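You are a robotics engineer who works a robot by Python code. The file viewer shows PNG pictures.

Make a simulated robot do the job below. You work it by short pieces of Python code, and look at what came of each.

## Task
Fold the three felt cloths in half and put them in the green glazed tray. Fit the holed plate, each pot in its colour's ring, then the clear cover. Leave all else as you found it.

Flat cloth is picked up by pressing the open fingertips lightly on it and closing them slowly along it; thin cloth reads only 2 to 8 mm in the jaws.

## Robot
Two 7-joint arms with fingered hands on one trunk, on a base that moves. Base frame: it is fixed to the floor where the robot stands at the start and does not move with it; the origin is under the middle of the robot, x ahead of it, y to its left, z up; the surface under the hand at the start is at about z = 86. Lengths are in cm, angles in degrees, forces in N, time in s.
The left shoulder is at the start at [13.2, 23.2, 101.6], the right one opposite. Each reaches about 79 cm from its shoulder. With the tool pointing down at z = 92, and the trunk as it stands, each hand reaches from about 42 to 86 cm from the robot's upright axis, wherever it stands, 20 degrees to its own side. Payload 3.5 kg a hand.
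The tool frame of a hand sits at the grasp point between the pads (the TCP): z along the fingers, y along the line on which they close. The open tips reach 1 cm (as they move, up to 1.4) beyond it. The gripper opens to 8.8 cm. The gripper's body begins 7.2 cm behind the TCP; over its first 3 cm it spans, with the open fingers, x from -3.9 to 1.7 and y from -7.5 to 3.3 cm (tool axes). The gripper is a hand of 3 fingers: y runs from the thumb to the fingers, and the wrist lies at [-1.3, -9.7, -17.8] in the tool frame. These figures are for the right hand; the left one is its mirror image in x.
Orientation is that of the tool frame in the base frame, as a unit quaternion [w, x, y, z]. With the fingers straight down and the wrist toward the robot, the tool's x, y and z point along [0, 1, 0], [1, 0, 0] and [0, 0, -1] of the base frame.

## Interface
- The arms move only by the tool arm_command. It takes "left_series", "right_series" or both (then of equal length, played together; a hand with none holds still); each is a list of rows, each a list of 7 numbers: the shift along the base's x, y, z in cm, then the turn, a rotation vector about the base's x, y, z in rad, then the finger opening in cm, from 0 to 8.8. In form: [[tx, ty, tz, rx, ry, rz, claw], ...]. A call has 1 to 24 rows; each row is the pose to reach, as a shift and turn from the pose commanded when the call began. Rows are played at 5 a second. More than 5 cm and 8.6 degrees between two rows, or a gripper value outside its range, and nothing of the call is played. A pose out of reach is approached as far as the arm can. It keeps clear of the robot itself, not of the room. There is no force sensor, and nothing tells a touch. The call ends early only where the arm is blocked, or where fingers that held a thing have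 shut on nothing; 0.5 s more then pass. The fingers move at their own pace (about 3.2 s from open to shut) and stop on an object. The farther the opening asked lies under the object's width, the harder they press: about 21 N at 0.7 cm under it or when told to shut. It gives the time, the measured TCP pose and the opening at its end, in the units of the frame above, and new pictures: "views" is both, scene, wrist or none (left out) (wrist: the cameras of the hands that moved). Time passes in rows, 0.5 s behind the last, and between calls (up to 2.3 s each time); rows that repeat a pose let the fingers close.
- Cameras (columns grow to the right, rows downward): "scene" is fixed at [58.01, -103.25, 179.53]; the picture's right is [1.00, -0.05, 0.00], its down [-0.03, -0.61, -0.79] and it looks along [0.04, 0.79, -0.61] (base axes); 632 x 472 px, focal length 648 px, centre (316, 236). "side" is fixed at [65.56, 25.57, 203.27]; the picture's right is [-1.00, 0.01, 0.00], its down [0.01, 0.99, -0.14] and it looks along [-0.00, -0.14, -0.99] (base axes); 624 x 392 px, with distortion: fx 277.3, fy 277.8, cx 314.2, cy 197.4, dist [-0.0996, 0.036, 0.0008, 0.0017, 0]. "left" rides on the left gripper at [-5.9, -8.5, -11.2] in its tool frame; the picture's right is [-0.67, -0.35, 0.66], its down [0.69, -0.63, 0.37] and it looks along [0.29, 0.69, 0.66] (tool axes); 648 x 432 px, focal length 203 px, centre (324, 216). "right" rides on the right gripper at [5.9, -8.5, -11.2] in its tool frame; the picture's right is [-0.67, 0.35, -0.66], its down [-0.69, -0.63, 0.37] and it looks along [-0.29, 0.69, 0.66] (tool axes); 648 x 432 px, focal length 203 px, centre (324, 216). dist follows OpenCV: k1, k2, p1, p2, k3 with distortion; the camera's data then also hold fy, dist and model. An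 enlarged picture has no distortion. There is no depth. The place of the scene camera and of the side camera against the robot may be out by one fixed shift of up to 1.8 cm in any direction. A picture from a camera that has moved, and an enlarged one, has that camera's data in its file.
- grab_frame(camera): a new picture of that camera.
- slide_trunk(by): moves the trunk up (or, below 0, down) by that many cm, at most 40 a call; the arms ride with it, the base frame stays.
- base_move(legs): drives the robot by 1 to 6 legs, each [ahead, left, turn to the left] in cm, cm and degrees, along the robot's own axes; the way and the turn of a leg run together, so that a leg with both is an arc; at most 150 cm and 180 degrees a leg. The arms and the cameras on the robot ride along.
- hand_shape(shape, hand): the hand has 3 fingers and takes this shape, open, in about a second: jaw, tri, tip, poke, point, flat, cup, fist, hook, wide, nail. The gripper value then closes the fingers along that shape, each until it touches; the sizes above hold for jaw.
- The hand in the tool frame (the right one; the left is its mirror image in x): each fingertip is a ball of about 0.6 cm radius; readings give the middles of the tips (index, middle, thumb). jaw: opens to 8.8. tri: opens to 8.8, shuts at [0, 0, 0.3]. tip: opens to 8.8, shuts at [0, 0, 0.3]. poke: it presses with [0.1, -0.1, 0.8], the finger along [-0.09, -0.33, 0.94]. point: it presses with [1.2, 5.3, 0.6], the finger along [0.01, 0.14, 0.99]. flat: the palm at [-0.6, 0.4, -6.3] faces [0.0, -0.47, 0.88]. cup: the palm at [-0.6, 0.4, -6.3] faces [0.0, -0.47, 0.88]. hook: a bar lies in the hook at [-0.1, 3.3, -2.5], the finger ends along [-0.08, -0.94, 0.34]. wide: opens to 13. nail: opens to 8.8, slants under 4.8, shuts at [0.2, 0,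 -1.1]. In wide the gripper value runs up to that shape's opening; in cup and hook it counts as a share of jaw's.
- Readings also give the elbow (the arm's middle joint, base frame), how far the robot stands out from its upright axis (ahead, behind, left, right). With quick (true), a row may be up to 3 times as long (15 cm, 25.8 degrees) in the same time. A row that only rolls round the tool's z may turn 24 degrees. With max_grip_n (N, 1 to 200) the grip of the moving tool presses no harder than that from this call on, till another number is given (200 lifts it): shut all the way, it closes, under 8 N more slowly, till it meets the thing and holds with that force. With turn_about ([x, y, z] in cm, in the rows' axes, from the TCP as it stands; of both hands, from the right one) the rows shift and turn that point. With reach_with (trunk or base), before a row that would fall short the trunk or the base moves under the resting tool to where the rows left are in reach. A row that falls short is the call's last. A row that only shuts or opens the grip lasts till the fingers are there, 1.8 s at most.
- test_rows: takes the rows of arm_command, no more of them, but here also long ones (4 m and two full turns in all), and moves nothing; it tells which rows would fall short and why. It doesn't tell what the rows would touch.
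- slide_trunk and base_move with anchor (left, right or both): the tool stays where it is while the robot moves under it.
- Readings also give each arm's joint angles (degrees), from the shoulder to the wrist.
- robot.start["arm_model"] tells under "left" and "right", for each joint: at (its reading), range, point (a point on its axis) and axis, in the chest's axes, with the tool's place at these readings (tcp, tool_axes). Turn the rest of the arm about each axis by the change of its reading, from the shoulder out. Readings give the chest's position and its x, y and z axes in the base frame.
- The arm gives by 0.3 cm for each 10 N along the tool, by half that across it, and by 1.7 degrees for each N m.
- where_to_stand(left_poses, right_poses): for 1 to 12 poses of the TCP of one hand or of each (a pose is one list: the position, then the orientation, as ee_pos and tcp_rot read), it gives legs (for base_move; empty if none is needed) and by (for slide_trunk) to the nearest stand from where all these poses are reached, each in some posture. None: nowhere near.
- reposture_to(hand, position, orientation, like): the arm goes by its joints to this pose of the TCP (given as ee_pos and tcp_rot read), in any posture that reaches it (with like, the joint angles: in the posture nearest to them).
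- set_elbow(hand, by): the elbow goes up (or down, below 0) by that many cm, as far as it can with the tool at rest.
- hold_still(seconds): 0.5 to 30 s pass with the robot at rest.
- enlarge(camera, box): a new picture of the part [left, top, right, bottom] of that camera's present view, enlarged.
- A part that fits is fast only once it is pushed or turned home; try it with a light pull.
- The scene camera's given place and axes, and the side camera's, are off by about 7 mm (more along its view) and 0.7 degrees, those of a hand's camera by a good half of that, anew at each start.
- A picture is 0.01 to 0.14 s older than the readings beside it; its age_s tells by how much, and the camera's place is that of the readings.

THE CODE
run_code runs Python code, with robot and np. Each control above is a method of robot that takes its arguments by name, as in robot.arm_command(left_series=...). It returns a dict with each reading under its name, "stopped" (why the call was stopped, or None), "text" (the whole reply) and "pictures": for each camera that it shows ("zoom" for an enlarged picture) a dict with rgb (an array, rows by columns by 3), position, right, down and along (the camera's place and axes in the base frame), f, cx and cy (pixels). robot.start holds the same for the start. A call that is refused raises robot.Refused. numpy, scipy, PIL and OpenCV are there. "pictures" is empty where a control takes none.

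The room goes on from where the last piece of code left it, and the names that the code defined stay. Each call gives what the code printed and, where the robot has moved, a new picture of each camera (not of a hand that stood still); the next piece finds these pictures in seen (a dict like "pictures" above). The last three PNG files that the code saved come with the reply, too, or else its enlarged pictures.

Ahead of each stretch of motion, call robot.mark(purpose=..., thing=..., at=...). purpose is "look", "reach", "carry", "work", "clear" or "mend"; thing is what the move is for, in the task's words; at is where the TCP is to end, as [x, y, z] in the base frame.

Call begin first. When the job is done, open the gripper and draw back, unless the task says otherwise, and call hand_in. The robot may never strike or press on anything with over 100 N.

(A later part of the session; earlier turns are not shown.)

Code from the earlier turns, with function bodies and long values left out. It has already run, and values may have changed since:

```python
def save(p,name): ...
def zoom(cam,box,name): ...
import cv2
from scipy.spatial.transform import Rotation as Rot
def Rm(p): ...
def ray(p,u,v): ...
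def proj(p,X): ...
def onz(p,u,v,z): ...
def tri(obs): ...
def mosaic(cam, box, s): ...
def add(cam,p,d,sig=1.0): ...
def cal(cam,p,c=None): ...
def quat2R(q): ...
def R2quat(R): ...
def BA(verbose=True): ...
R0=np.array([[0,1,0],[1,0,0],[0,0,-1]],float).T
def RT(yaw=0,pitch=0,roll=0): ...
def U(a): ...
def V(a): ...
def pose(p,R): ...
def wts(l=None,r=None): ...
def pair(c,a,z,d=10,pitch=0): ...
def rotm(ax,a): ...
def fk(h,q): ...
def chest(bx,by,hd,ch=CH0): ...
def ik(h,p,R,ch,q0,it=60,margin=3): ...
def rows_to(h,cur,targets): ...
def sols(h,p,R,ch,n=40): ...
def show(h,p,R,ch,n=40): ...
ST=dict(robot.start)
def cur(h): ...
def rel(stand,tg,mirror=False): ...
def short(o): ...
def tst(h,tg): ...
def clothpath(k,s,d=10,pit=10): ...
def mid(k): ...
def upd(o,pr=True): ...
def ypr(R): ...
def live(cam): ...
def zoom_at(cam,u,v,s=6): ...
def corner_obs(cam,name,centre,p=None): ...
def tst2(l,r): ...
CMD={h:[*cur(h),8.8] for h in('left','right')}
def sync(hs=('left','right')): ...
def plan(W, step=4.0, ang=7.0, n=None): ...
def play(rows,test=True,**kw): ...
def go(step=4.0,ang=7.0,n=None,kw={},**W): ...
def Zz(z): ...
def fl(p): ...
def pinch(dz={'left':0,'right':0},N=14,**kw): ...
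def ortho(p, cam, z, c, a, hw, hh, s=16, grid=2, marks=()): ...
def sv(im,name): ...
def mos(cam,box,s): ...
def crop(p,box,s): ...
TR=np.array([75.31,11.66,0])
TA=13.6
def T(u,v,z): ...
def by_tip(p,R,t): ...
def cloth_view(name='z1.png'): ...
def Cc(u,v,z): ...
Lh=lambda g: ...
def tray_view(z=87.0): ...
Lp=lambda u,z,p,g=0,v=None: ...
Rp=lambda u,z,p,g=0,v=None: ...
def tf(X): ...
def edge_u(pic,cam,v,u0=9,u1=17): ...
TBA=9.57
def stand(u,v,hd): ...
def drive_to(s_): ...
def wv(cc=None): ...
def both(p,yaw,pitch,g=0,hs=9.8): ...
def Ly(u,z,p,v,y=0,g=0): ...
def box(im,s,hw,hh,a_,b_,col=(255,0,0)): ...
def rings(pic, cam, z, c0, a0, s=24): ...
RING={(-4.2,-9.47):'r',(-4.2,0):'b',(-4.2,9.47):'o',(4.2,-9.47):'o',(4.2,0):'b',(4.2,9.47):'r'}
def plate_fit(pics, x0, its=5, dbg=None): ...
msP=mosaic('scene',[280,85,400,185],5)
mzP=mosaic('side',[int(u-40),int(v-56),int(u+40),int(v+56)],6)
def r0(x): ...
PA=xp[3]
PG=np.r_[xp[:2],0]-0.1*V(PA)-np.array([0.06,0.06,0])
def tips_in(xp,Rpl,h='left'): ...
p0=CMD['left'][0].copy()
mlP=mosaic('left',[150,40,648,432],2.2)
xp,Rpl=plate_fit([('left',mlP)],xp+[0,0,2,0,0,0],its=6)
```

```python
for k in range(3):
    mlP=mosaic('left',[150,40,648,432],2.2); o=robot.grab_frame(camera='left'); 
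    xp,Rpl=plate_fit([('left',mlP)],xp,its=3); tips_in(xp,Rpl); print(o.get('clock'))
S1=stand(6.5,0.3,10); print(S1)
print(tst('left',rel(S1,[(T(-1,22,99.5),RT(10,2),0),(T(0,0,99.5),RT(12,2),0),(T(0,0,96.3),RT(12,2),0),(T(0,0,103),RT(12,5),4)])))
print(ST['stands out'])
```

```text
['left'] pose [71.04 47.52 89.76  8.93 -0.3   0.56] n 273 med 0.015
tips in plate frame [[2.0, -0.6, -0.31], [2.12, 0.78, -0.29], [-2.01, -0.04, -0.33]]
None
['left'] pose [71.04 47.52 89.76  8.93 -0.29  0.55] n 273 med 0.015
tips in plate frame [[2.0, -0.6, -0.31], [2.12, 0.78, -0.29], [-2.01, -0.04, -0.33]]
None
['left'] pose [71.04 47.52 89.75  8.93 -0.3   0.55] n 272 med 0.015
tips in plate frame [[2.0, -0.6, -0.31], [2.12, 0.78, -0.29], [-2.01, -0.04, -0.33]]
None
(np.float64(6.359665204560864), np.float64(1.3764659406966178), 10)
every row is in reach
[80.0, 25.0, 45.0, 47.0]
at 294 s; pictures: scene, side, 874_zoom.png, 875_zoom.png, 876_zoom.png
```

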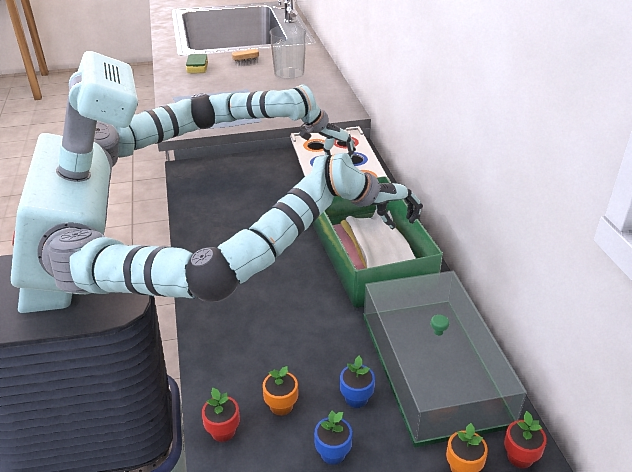

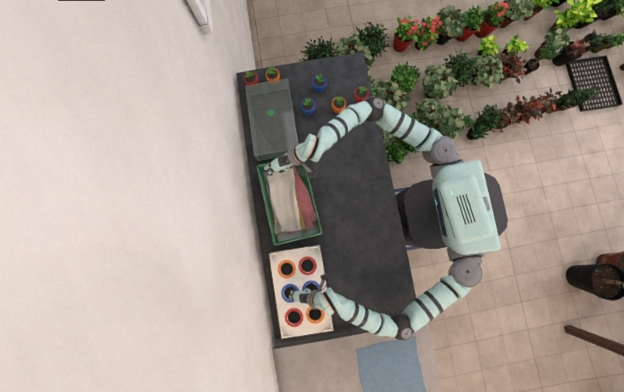

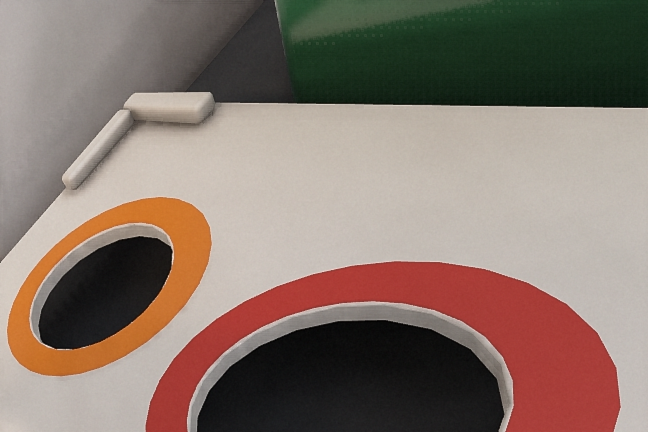

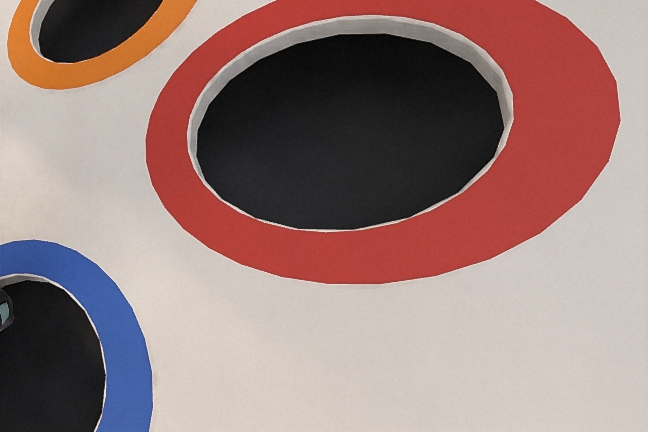

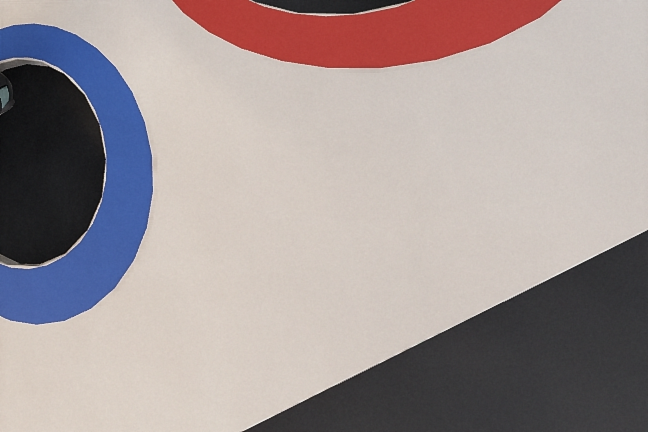

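```python
POTS={'red1':(45.12,-34.72),'orange1':(54.85,-29.96),'blue1':(68.11,-29.03),'blue2':(63.22,-40.02),'orange2':(83.67,-43.77),'red2':(93.17,-42.47)}
print(ST['trunk travel left (down, up)'])
def RG(yaw,t=0,p=0):
    # closing axis at yaw; leaned by t about that axis (wrist to the right), then pitched by p
    return (Rot.from_euler('z',yaw,degrees=True)*Rot.from_euler('y',-p,degrees=True)*Rot.from_euler('x',t,degrees=True)).as_matrix()@R0
print((RG(0,30)@np.array([-1.3,-9.7,-17.8])).round(1))
dz=9.7
def tq(tg): 
    t=tst('right',rel(S1,[(p-Zz(dz),R,g) for p,R,g in tg])); return 'ok' if 'every row is in reach' in t else t[:150]
for nm,(x,y) in POTS.items():
    P_=np.array([x,y,90.3])
    for yaw,t in [(-10,0),(-20,20),(-35,30),(-60,35),(-70,45),(20,0)]:
        print(nm,yaw,t,tq([(P_+Zz(10),RG(yaw,t),7.5),(P_,RG(yaw,t),7.5)])[:60])
for (u0,v0) in RING:
    for yaw,t in [(TA+40,0),(TA-35,20),(TA-35,30),(TA-45,45),(TA,20)]:
        print((u0,v0),round(yaw),t,tq([(T(u0,v0,108),RG(yaw,t),7.5),(T(u0,v0,97.9),RG(yaw,t),7.5)])[:60])
```

```text
[-10.0, 35.4]
[ -9.7 -10.   14.8]
red1 -10 0 right hand would fall short: row 1, 2 (row 1: joint 4 at its
red1 -20 20 right hand would fall short: row 1, 2 (row 1: joint 4 at its
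red1 -35 30 right hand would fall short: row 1, 2 (row 1: joint 4 at its
red1 -60 35 right hand would fall short: row 1, 2 (row 1: joint 4 at its
red1 -70 45 right hand would fall short: row 1, 2 (row 1: joint 4 at its
red1 20 0 ok
orange1 -10 0 ok
orange1 -20 20 ok
orange1 -35 30 ok
orange1 -60 35 right hand would fall short: row 1, 2 (row 1: joint 4 at its
orange1 -70 45 right hand would fall short: row 1, 2 (row 1: joint 4, 7 at 
orange1 20 0 ok
blue1 -10 0 ok
blue1 -20 20 ok
blue1 -35 30 ok
blue1 -60 35 ok
blue1 -70 45 ok
blue1 20 0 ok
blue2 -10 0 ok
blue2 -20 20 ok
blue2 -35 30 ok
blue2 -60 35 ok
blue2 -70 45 ok
blue2 20 0 ok
orange2 -10 0 ok
orange2 -20 20 ok
orange2 -35 30 ok
orange2 -60 35 ok
orange2 -70 45 ok
orange2 20 0 right hand would fall short: row 1 (row 1: the arm is stretc
red2 -10 0 right hand would fall short: row 1, 2 (row 1: the arm is str
red2 -20 20 right hand would fall short: row 1, 2 (row 1: the arm is str
red2 -35 30 right hand would fall short: row 1, 2 (row 1: the arm is str
red2 -60 35 ok
red2 -70 45 ok
red2 20 0 right hand would fall short: row 1, 2 (row 1: the arm is str
(-4.2, -9.47) 54 0 ok
(-4.2, -9.47) -21 20 ok
(-4.2, -9.47) -21 30 ok
(-4.2, -9.47) -31 45 ok
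(-4.2, -9.47) 14 20 ok
(-4.2, 0) 54 0 ok
(-4.2, 0) -21 20 ok
(-4.2, 0) -21 30 ok
(-4.2, 0) -31 45 ok
(-4.2, 0) 14 20 ok
(-4.2, 9.47) 54 0 ok
(-4.2, 9.47) -21 20 ok
(-4.2, 9.47) -21 30 ok
(-4.2, 9.47) -31 45 ok
(-4.2, 9.47) 14 20 ok
(4.2, -9.47) 54 0 ok
(4.2, -9.47) -21 20 ok
(4.2, -9.47) -21 30 ok
(4.2, -9.47) -31 45 ok
(4.2, -9.47) 14 20 ok
(4.2, 0) 54 0 ok
(4.2, 0) -21 20 ok
(4.2, 0) -21 30 ok
(4.2, 0) -31 45 ok
(4.2, 0) 14 20 ok
(4.2, 9.47) 54 0 right hand would fall short: row 1, 2 (row 1: the arm is str
(4.2, 9.47) -21 20 ok
(4.2, 9.47) -21 30 ok
(4.2, 9.47) -31 45 ok
(4.2, 9.47) 14 20 ok
at 294 s; pictures: scene, side
```

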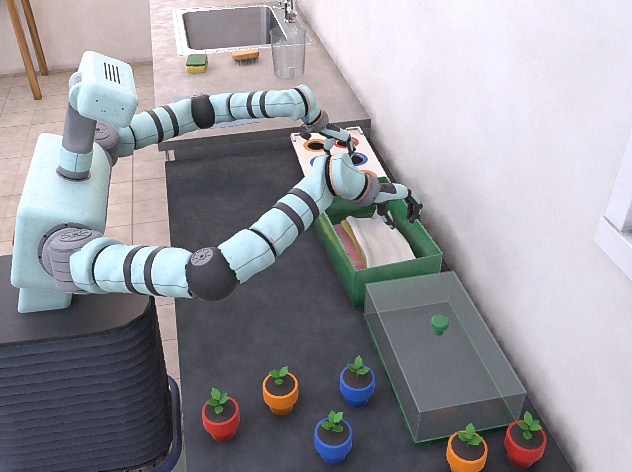

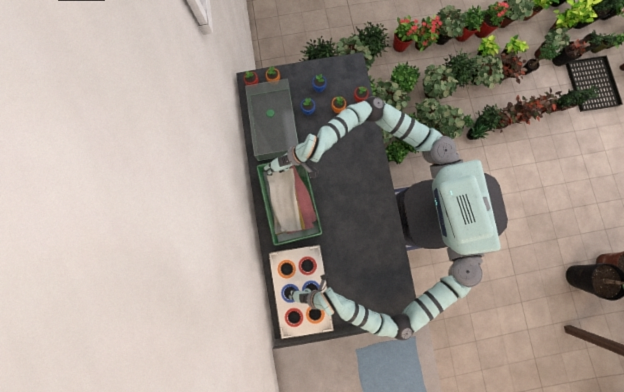

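```python
robot.mark(purpose="carry",thing="holed plate",at=[float(x) for x in T(0,0,98.5)])
p0=CMD['left'][0].copy()
o=go(left=[(p0+Zz(5)-1.6*U(TBA),RT(PA+1,2),0.0),(p0+Zz(9.4)-4.3*U(TBA)-0.5*V(TBA),RT(PA+2.5,2),0.0)],n=[4,5])
mlP=mosaic('left',[150,40,648,432],2.2)
def follow(xp,d,dyaw=0): return xp+np.r_[d,dyaw,0,0]
xp,Rpl=plate_fit([('left',mlP)],follow(xp,CMD['left'][0]-p0,2.5),its=5); tips_in(xp,Rpl)
p,R=cur('left'); tz=[(Rpl.T@(p+R@np.array(t)-xp[:3]))[2] for t in ST['left_fingertips']]
if max(tz)<-0.15 and abs(xp[4])<3 and abs(xp[5])<3:
    y0=ypr(R)[0]; drive_to(S1); p2,R2=cur('left')
    mlP=mosaic('left',[150,40,648,432],2.2)
    xp,Rpl=plate_fit([('left',mlP)],follow(xp,p2-p,ypr(R2)[0]-y0),its=5); tips_in(xp,Rpl)
save(zoom_at('left',325,245,4),'z1.png')
```

```text
t 296.3 stopped None base [0.75, 14.93, 8.7] chest [8.04, 15.73, 100.88]
  left [66.95, 46.3, 99.16] ypr [10.   1.9  0.2] g 2.63 elbow [33.0, 59.0, 106.2] q [104.5, 59.9, -53.3, 79.9, 97.2, -100.6, 73.6]
  right [79.84, 2.13, 101.99] ypr [13.4 17.9 -0.2] g 2.45 elbow [43.7, -19.7, 108.2] q [108.9, 65.0, -64.8, 74.3, 86.8, -69.2, 54.5]
   ["left joints allow a turn about the tool's z of: [80.0, -90.0]"]
    left rows 9 cmd [66.89 46.16 99.32] err [ 0.06  0.14 -0.16] tips [[-0.5, 1.93, 0.34], [0.9, 1.99, 0.38], [-0.02, -2.12, 0.24]]
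['left'] pose [66.82 46.36 99.16 10.5  -0.19  0.19] n 274 med 0.015
tips in plate frame [[2.05, -0.6, -0.27], [2.13, 0.8, -0.3], [-1.99, -0.08, -0.32]]
t 298.3 stopped None base [6.36, 1.15, 10.1] chest [13.63, 2.26, 100.88]
  left [71.89, 34.02, 99.12] ypr [11.2  1.9  0.2] g 2.66 elbow [37.6, 46.0, 106.2] q [104.5, 59.9, -53.3, 79.9, 97.2, -100.7, 73.6]
  right [85.69, -9.85, 101.97] ypr [14.7 17.8 -0.2] g 2.45 elbow [49.9, -32.5, 108.2] q [108.9, 65.0, -64.8, 74.4, 86.8, -69.2, 54.5]
['left'] pose [71.77 34.12 99.13 10.68 -0.13 -1.06] n 275 med 0.015
tips in plate frame [[2.05, -0.6, -0.29], [2.1, 0.8, -0.3], [-2.1, -0.04, -0.41]]
at 298 s; pictures: scene, right, left, side, z1.png
```

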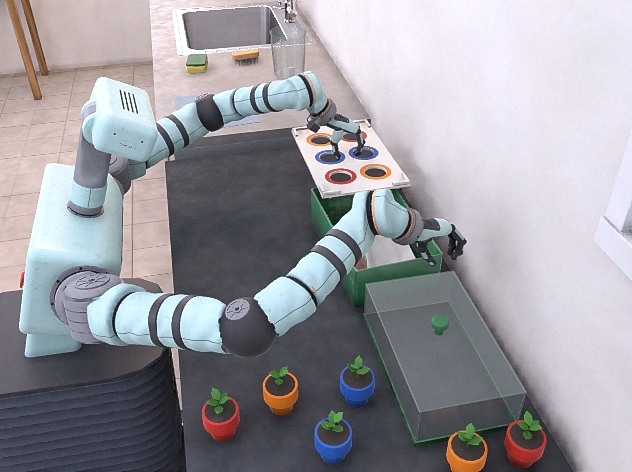

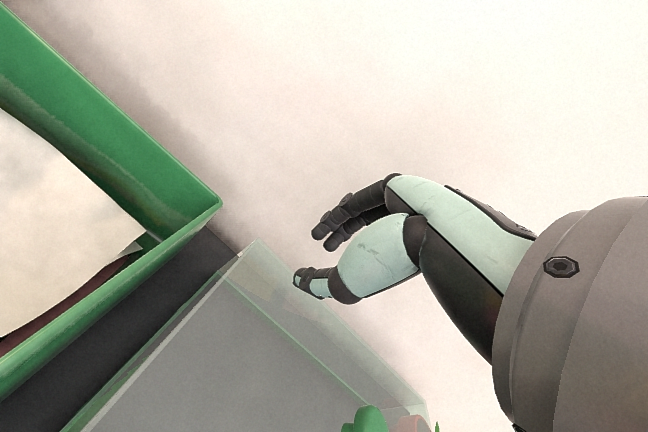

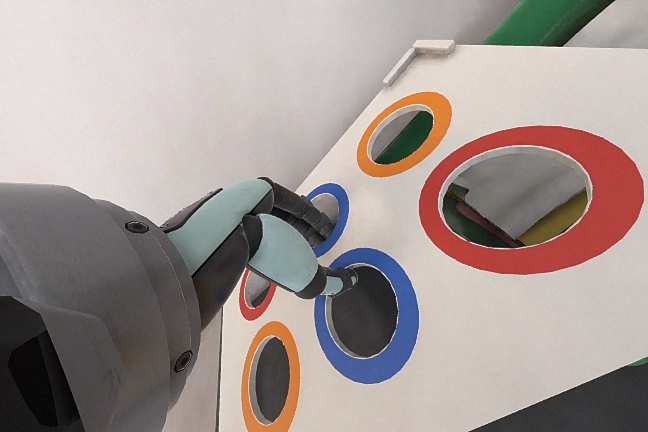

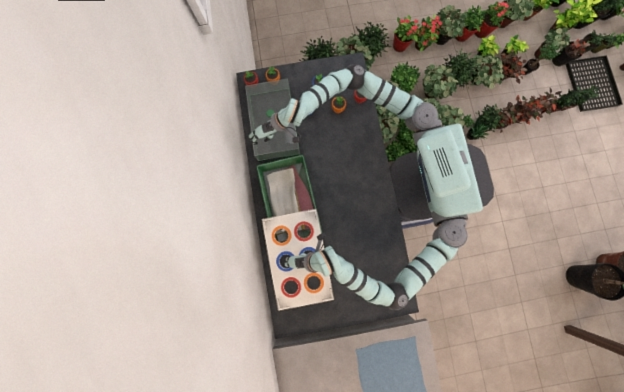

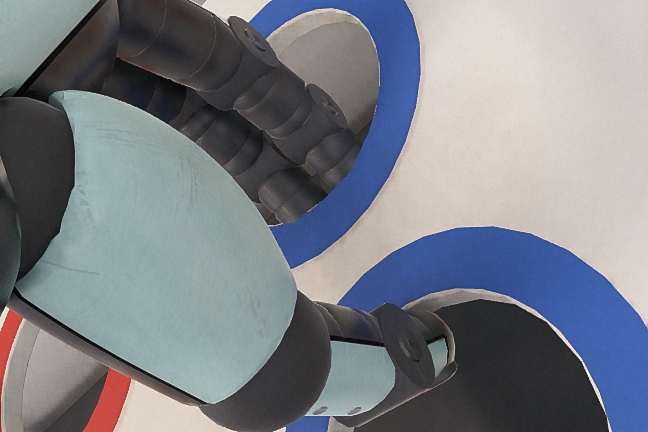

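```python
TC=T(0.0,-0.03,0)
robot.mark(purpose="carry",thing="holed plate onto the green tray",at=[float(x) for x in TC+Zz(96.4)])
p=cur('left')[0]; tgt=TC+np.array([0.08,-0.15,0]); y0=ypr(cur('left')[1])[0]
o=go(left=[(tgt+4*V(TA)+Zz(99.2),RT(TA+0.2,2,0.4),0.0),(tgt+Zz(98.5),RT(TA+0.4,2,0.6),0.0)],n=[9,4])
def plate_all():
    global xp,Rpl,mlP,mzP,msP
    mlP=mosaic('left',[150,40,648,432],2.2); mzP=mosaic('side',[245,143,335,257],6); msP=mosaic('scene',[300,160,455,290],4)
    xp,Rpl=plate_fit([('left',mlP)],xp,its=5); tips_in(xp,Rpl)
    xs,_=plate_fit([('side',mzP),('scene',msP)],xp,its=4)
    print('tray frame: left cam',tf(xp[:3]).round(2),(xp[3:]-[TA,0,0]).round(2),' fixed cams',tf(xs[:3]).round(2),(xs[3:]-[TA,0,0]).round(2))
    return xs
xp=follow(xp,cur('left')[0]-p,ypr(cur('left')[1])[0]-y0); xs=plate_all()
save(msP,'z1.png'); sv(box(ortho(mzP,'side',xs[2],TR,TA,18,11.5,s=26,grid=1),26,18,11.5,16.75,10.3),'z2.png')
```

```text
t 301.9 stopped None base [6.35, 1.15, 10.1] chest [13.65, 2.15, 100.88]
  left [75.35, 11.4, 98.59] ypr [14.   1.9  0.5] g 2.74 elbow [44.7, 29.2, 108.2] q [118.3, 27.1, -62.2, 60.1, 92.1, -106.5, 93.3]
  right [85.71, -9.95, 101.94] ypr [14.6 17.8 -0.1] g 2.45 elbow [49.9, -32.4, 108.2] q [108.9, 65.0, -64.8, 74.4, 86.8, -69.2, 54.5]
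   ["left joints allow a turn about the tool's z of: [80.0, -30.0]"]
    left rows 13 cmd [75.4  11.48 98.5 ] err [-0.05 -0.08  0.09] tips [[-0.5, 1.93, 0.34], [1.01, 1.94, 0.3], [0.09, -2.21, 0.32]]
['left'] pose [75.21 11.46 98.62 13.88  0.6   0.58] n 271 med 0.015
tips in plate frame [[2.06, -0.59, -0.33], [2.07, 0.92, -0.29], [-2.08, -0.01, -0.4]]
['side', 'scene'] pose [75.11 11.55 98.59 13.97  0.9   0.44] n 415 med 0.016
tray frame: left cam [-0.15 -0.17 98.62] [0.28 0.6  0.58]  fixed cams [-0.22 -0.06 98.59] [0.37 0.9  0.44]
at 302 s; pictures: scene, left, side, z1.png, z2.png
```

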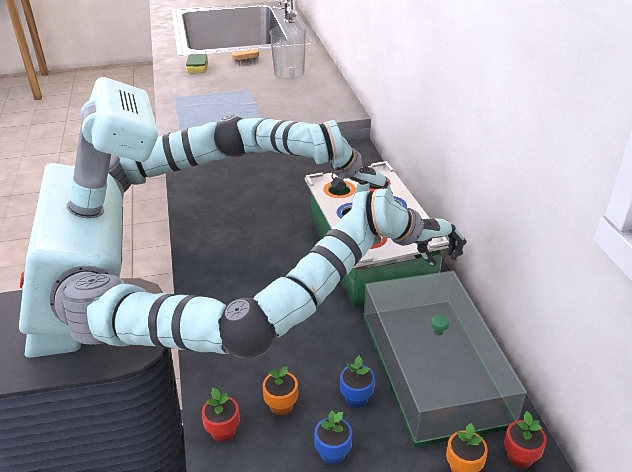

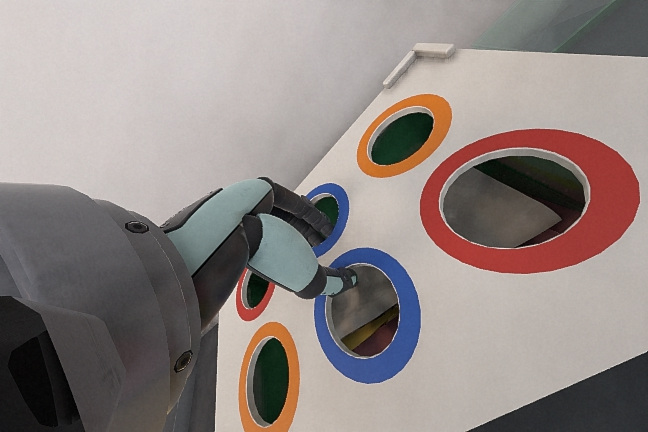

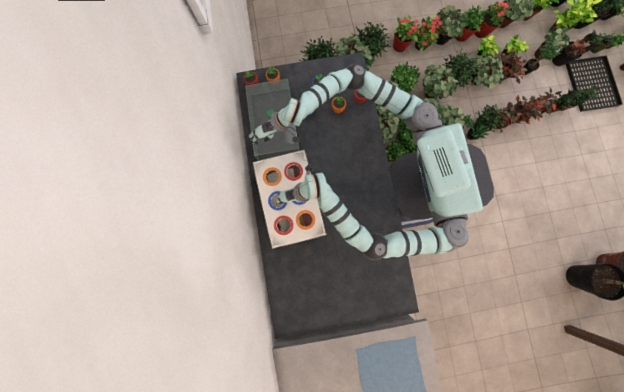

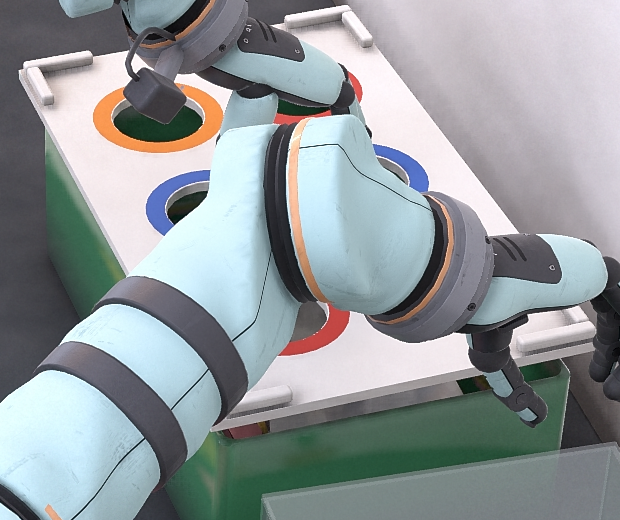

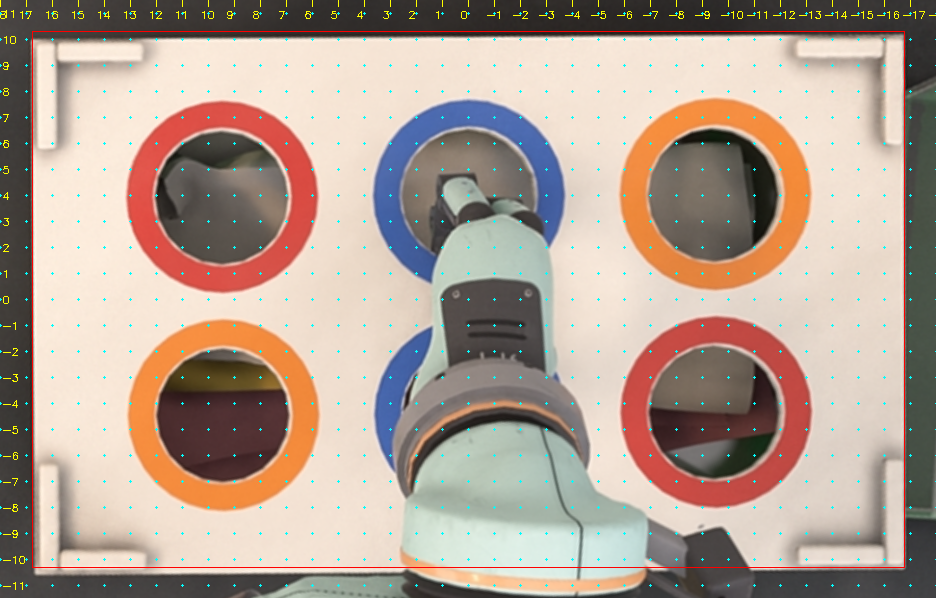

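```python
robot.mark(purpose="work",thing="holed plate onto the green tray",at=[float(x) for x in TC+Zz(96.3)])
tg2=tgt+0.19*U(TA)+0.05*V(TA); RP=RT(TA+0.07,1.3,0.1)
o=go(left=[(tg2+Zz(97.9),RP,0.0),(tg2+Zz(96.95),RP,0.0)],n=[3,4])
xp=follow(xp,np.array([0.18,0.09,-1.55]),-0.3); xs=plate_all()
save(msP,'z1.png')
```

```text
t 303.6 stopped None base [6.35, 1.15, 10.1] chest [13.66, 2.15, 100.88]
  left [75.53, 11.53, 96.98] ypr [14.   1.2  0.2] g 2.74 elbow [44.8, 29.5, 107.3] q [116.7, 27.1, -62.4, 60.5, 91.2, -105.2, 93.1]
  right [85.71, -9.96, 101.93] ypr [14.6 17.8 -0.1] g 2.45 elbow [49.9, -32.4, 108.2] q [108.9, 65.0, -64.8, 74.4, 86.8, -69.2, 54.5]
   ["left joints allow a turn about the tool's z of: [80.0, -40.0]"]
    left rows 7 cmd [75.57 11.57 96.95] err [-0.04 -0.04  0.03] tips [[-0.5, 1.93, 0.34], [1.01, 1.94, 0.3], [0.09, -2.21, 0.32]]
['left'] pose [75.39 11.61 97.01 13.85 -0.12  0.29] n 271 med 0.015
tips in plate frame [[2.06, -0.61, -0.32], [2.06, 0.9, -0.28], [-2.08, -0.03, -0.39]]
['side', 'scene'] pose [75.27 11.69 97.04 13.95  0.15  0.34] n 410 med 0.016
tray frame: left cam [ 0.06 -0.06 97.01] [ 0.25 -0.12  0.29]  fixed cams [-0.03  0.04 97.04] [0.35 0.15 0.34]
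at 304 s; pictures: scene, left, side, z1.png
```

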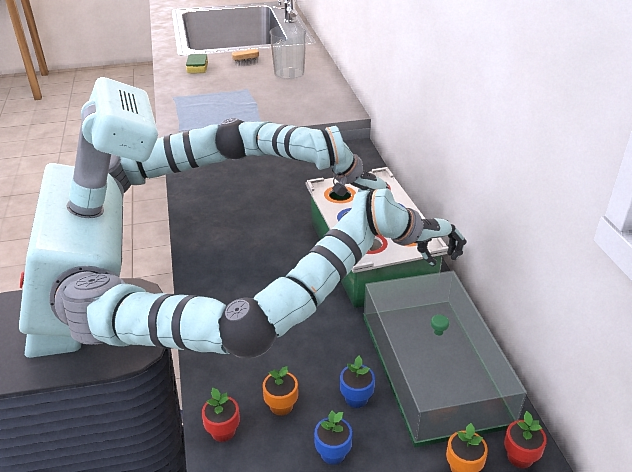

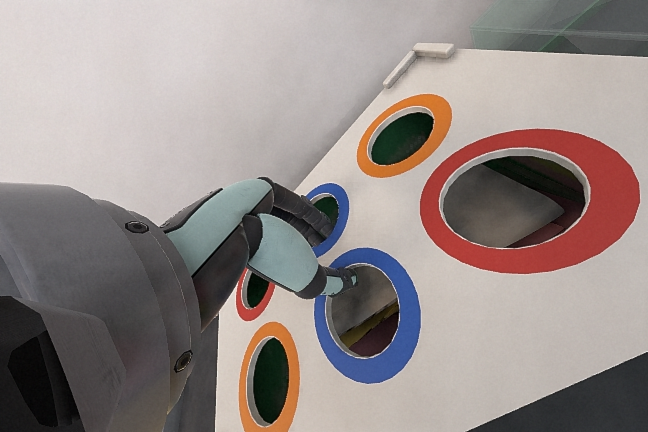

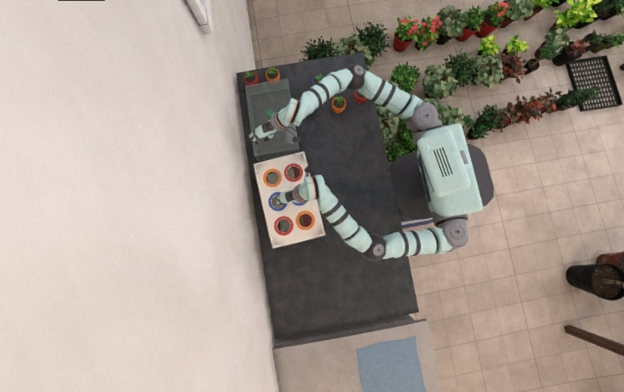

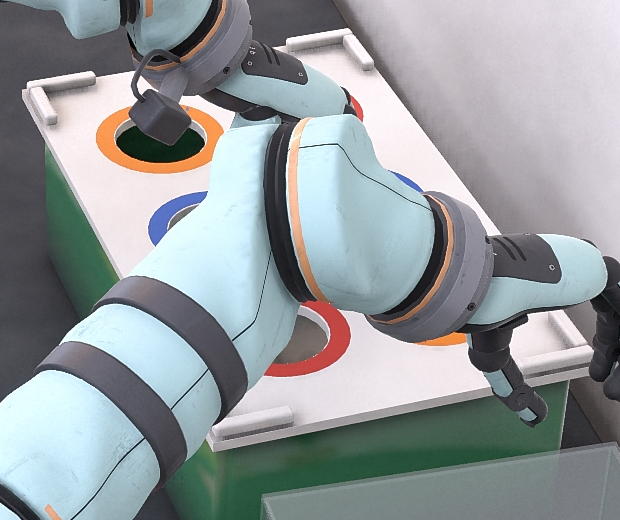

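```python
RP=RT(TA-0.2,1.3,0.0)
o=go(left=[(tg2+Zz(96.1),RP,0.0)],n=[4])
xp=follow(xp,np.array([0,0,-0.7]),-0.2); xs=plate_all()
save(msP,'z1.png')
```

```text
t 304.7 stopped None base [6.35, 1.15, 10.1] chest [13.59, 2.15, 100.9]
  left [75.51, 11.53, 96.36] ypr [13.5  1.3  0.3] g 2.74 elbow [44.9, 29.7, 106.9] q [115.8, 27.3, -62.5, 61.2, 90.5, -104.4, 92.8]
  right [85.66, -9.96, 101.99] ypr [14.7 17.9 -0.1] g 2.45 elbow [49.9, -32.4, 108.2] q [108.9, 65.0, -64.8, 74.4, 86.8, -69.2, 54.5]
   ["left joints allow a turn about the tool's z of: [80.0, -40.0]"]
    left rows 4 cmd [75.57 11.57 96.1 ] err [-0.06 -0.04  0.26] tips [[-0.5, 1.93, 0.34], [1.01, 1.94, 0.3], [0.09, -2.21, 0.32]]
['left'] pose [75.36 11.62 96.45 13.19 -0.16  0.07] n 270 med 0.014
tips in plate frame [[2.07, -0.61, -0.38], [2.07, 0.9, -0.33], [-2.08, -0.04, -0.47]]
['side', 'scene'] pose [75.25 11.7  96.47 13.27  0.07  0.12] n 414 med 0.016
tray frame: left cam [ 0.04 -0.05 96.45] [-0.41 -0.16  0.07]  fixed cams [-0.05  0.05 96.47] [-0.33  0.07  0.12]
at 305 s; pictures: scene, left, side, z1.png
```

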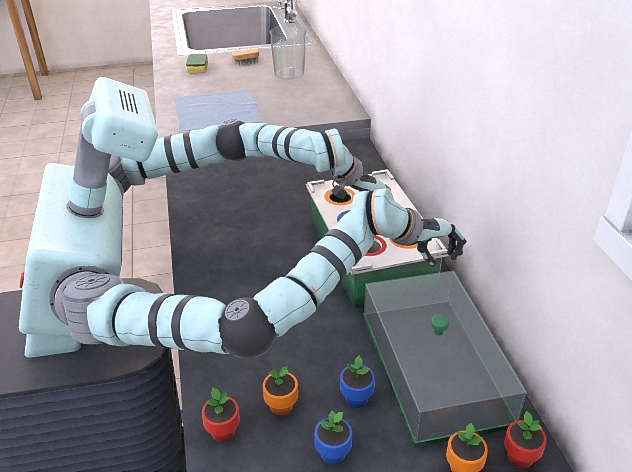

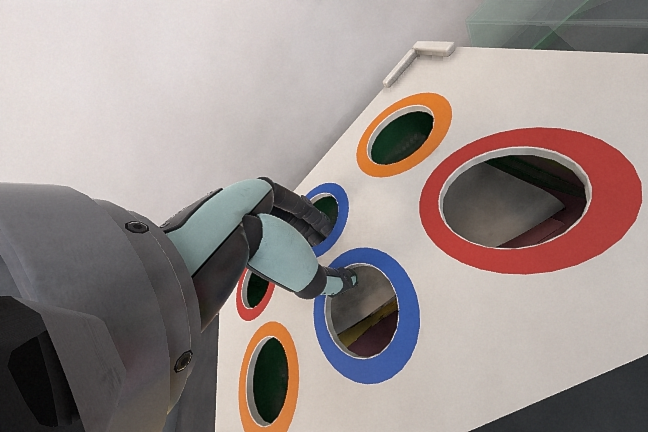

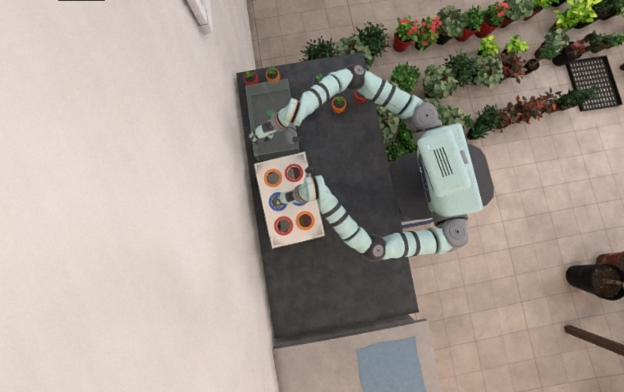

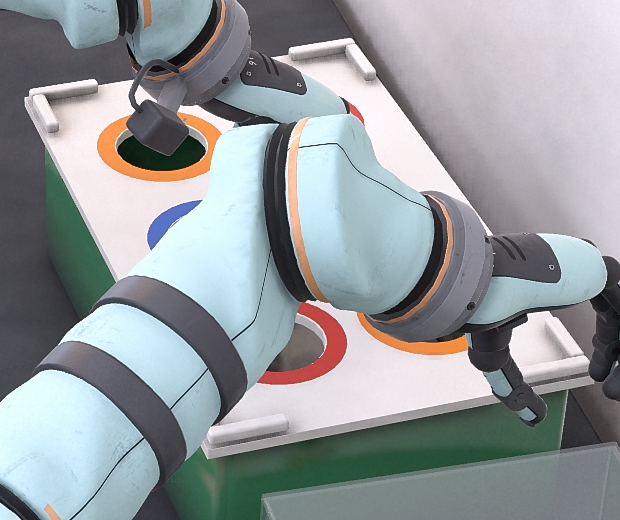

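```python
robot.mark(purpose="clear",thing="holed plate",at=[float(x) for x in tg2+Zz(106)])
o=go(left=[(tg2+Zz(96.35),RP,4.2)],n=[3])
o=upd(robot.slide_trunk(by=9.7)); sync()
xs,Rs_=plate_fit([('side',mosaic('side',[245,143,335,257],6)),('scene',mosaic('scene',[300,160,455,290],4))],xp,its=4); print(tf(xs[:3]))
msQ=mosaic('scene',[190,340,400,472],5); msQ2=mosaic('scene',[430,380,570,472],6)
save(msQ,'z1.png'); save(msQ2,'z2.png'); mzQ=mosaic('side',[232,58,382,130],6); save(mzQ,'z3.png')
```

```text
t 306.1 stopped None base [6.35, 1.15, 10.1] chest [13.6, 2.14, 100.88]
  left [75.51, 11.52, 96.39] ypr [13.5  1.2  0.3] g 4.1 elbow [44.9, 29.6, 106.91] q [115.9, 27.2, -62.5, 61.1, 90.6, -104.5, 92.8]
  right [85.69, -9.96, 101.95] ypr [14.7 17.9 -0.1] g 2.45 elbow [49.9, -32.4, 108.2] q [108.9, 65.0, -64.8, 74.3, 86.8, -69.2, 54.5]
   ["left joints allow a turn about the tool's z of: [80.0, -40.0]"]
    left rows 3 cmd [75.57 11.57 96.35] err [-0.06 -0.05  0.04] tips [[-0.52, 2.6, 0.28], [1.01, 2.66, 0.24], [-0.02, -2.77, 0.26]]
t 308.0 stopped None base [6.35, 1.15, 10.1] chest [9.27, 1.36, 111.81]
  left [75.76, 11.48, 105.88] ypr [13.4  1.   0.2] g 4.18 elbow [40.8, 23.1, 115.1] q [103.0, 10.9, -38.8, 38.2, 66.1, -100.0, 73.9]
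  right [85.89, -9.91, 111.31] ypr [14.6 17.4  0.1] g 2.45 elbow [48.2, -27.5, 114.5] q [91.2, 46.8, -40.5, 56.4, 75.0, -74.6, 41.2]
['side', 'scene'] pose [75.25 11.69 96.47 13.25  0.    0.09] n 520 med 0.015
[-0.05  0.05 96.47]
at 308 s; pictures: scene, right, left, side, z1.png, z2.png, z3.png
```

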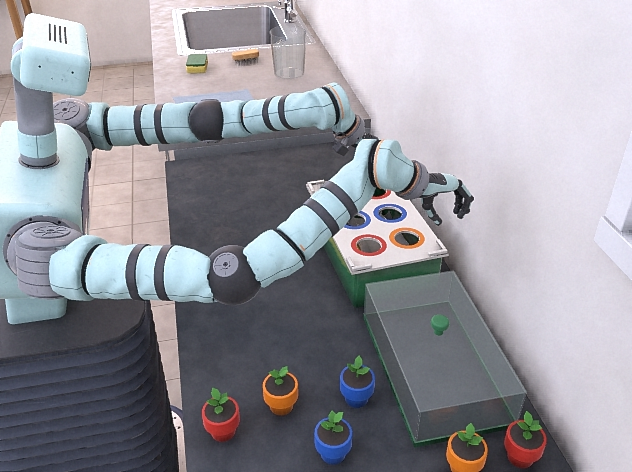

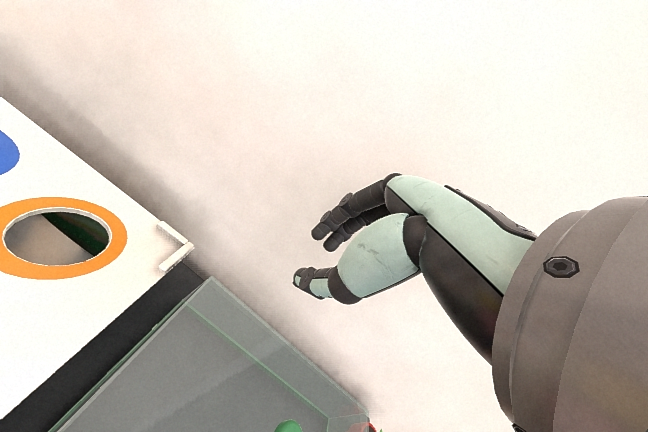

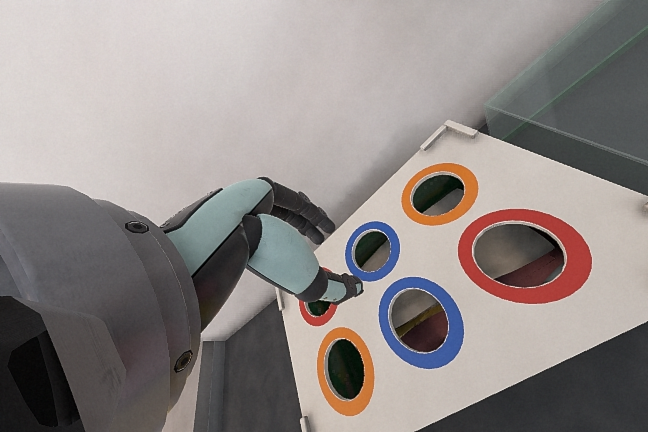

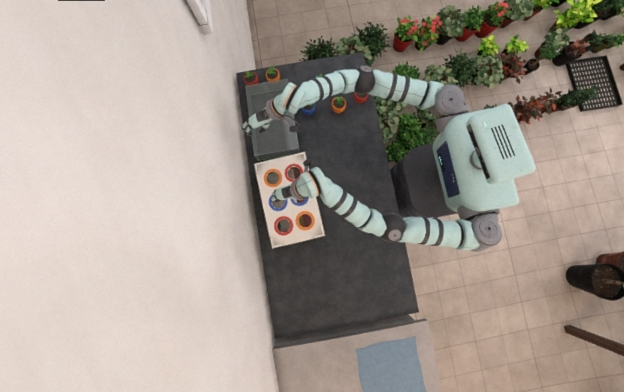

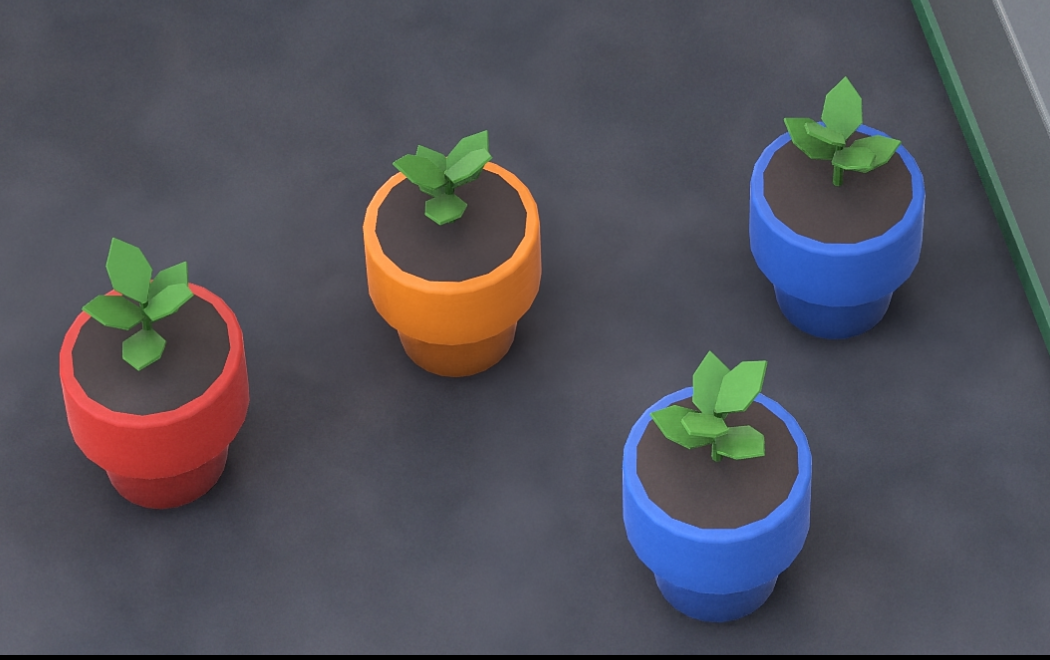

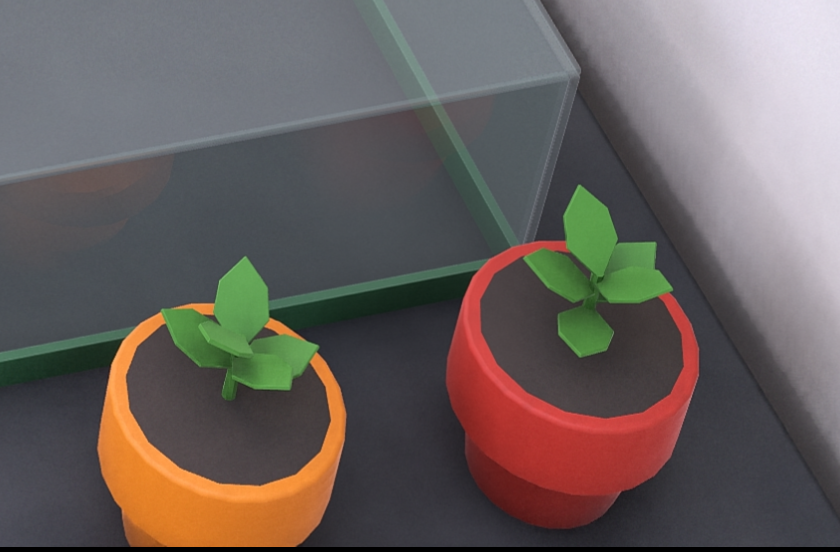

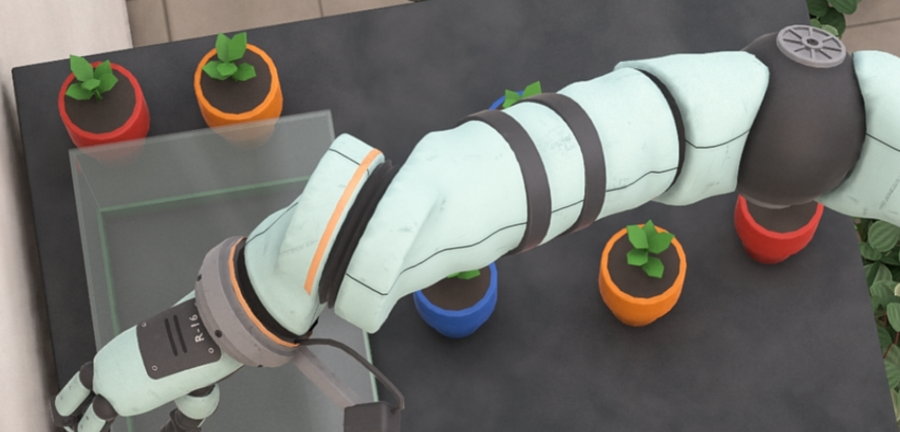

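```python
PLC=np.r_[xs[:2],0]; PLA=xs[3]; PLZ=96.45
def Hh(u,v,z): return PLC+u*U(PLA)+v*V(PLA)+Zz(z)
print(ST['chest position'],ST['chest axes'],ST['trunk travel left (down, up)'],robot.start['chest axes'] if 'chest axes' in robot.start else '')
def tq(tg): 
    t=tst('right',tg); return 'ok' if 'every row is in reach' in t else t
for nm in ['orange2','red2']:
    P_=np.array([*POTS[nm],90.3])
    for yaw,t,p in [(-35,30,0),(-60,35,0),(-70,45,0),(-80,60,0)]:
        print(nm,yaw,t,tq([(P_+Zz(10),RG(yaw,t,p),7.5),(P_,RG(yaw,t,p),7.5)])[:420])
for (u0,v0) in [(4.2,9.47),(4.2,0),(-4.2,9.47)]:
    for yaw,t in [(TA-35,30),(TA-45,45)]:
        print((u0,v0),round(yaw),t,tq([(T(u0,v0,104),RG(yaw,t),7.5),(T(u0,v0,97.9),RG(yaw,t),7.5)])[:420])
```

```text
[9.27, 1.36, 111.81] [[0.9686, 0.1704, -0.181], [-0.1731, 0.9849, 0.0012], [0.1785, 0.0302, 0.9835]] [-19.7, 25.7] [[0.9444, -0.0002, -0.3288], [0.0, 1.0, -0.0006], [0.3288, 0.0005, 0.9444]]
orange2 -35 30 ok
orange2 -60 35 ok
orange2 -70 45 ok
orange2 -80 60 ok
red2 -35 30 right hand would fall short: row 1, 2 (row 1: the arm is stretched; short by 13.0 cm and 21.0 degrees; no clear posture reaches the last pose from here; it does with the base 10.0 cm ahead and 0.0 to the left and the trunk moved by -15.0; )
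red2 -60 35 right hand would fall short: row 1, 2 (row 1: the arm is stretched; short by 7.1 cm and 16.0 degrees; the last pose is in reach with the trunk moved by -10.0 cm; )
red2 -70 45 right hand would fall short: row 1, 2 (row 1: the arm is stretched; short by 3.1 cm and 8.0 degrees; the last pose is in reach with the trunk moved by -15.0 cm; )
red2 -80 60 right hand would fall short: row 2 (row 2: the arm is stretched; short by 6.0 cm and 0.0 degrees; the last pose is in reach with the trunk moved by -10.0 cm; )
(4.2, 9.47) -21 30 right hand would fall short: row 1, 2 (row 1: the arm would meet the other arm; short by 19.6 cm and 26.0 degrees; another posture of the arm reaches the last pose; )
(4.2, 9.47) -31 45 right hand would fall short: row 1, 2 (row 1: the arm would meet the other arm; short by 19.4 cm and 34.0 degrees; another posture of the arm reaches the last pose; )
(4.2, 0) -21 30 right hand would fall short: row 1, 2 (row 1: the arm would meet the other arm; short by 10.6 cm and 20.0 degrees; the last pose is in reach with the trunk moved by -15.0 cm; )
(4.2, 0) -31 45 right hand would fall short: row 1, 2 (row 1: the arm would meet the other arm; short by 9.9 cm and 25.0 degrees; another posture of the arm reaches the last pose; )
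(-4.2, 9.47) -21 30 right hand would fall short: row 1, 2 (row 1: the arm would meet the other arm; short by 20.4 cm and 27.0 degrees; the last pose is in reach with the trunk moved by 5.0 cm; )
(-4.2, 9.47) -31 45 right hand would fall short: row 1, 2 (row 1: the arm would meet the other arm; short by 19.7 cm and 34.0 degrees; another posture of the arm reaches the last pose; )
at 308 s; pictures: scene, side
```

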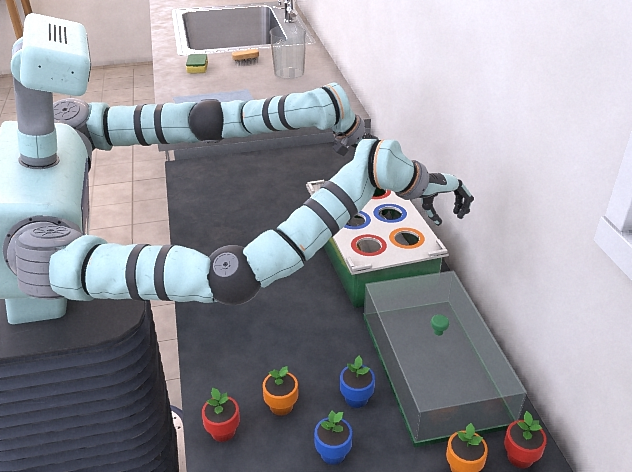

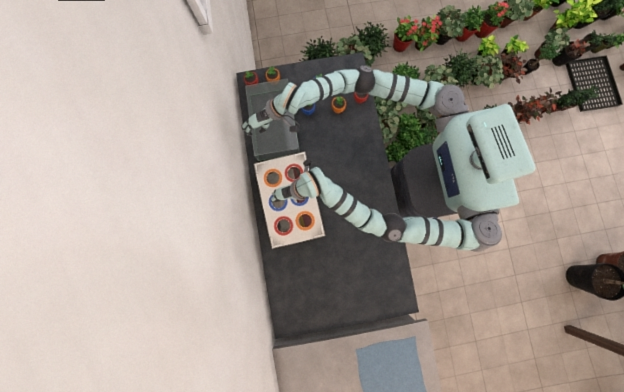

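```python
def circ(im,q,c_,r,z,col=(255,255,255)):
    th=np.linspace(0,2*np.pi,73); px=proj(q,np.c_[c_[0]+r*np.cos(th),c_[1]+r*np.sin(th),np.full(73,z)])
    for a_ in px[::2]: cv2.circle(im,(int(a_[0]),int(a_[1])),1,col,-1)
def overlay(pic,cam,pots,zt=91.5,zb=88.6,r=3.03,rb=2.03):
    im=np.ascontiguousarray(pic['rgb']).copy(); q=cal(cam,pic)
    for c_ in pots:
        circ(im,q,c_,r,zt); circ(im,q,c_,r,zb,(255,255,0)); circ(im,q,c_,rb,86,(0,255,255))
    return im
sv(overlay(msQ,'scene',POTS.values()),'z1.png'); sv(overlay(msQ2,'scene',POTS.values()),'z2.png'); sv(overlay(mzQ,'side',POTS.values()),'z3.png')
q=cal('scene',msQ2); qz=cal('side',mzQ)
for nm,ob in [('red2 top leaf',[(q,580,185),(qz,97,62)]),('or2 leaf',[(q,246,257),(qz,222,34)])]:
    X,e=tri(ob); print(nm,X.round(1),e.round(2))
```

```text
red2 top leaf [ 92.3 -41.9  97. ] [0.13 0.13]
or2 leaf [ 83.5 -43.7  97.2] [0.14 0.14]
at 308 s; pictures: z1.png, z2.png, z3.png
```

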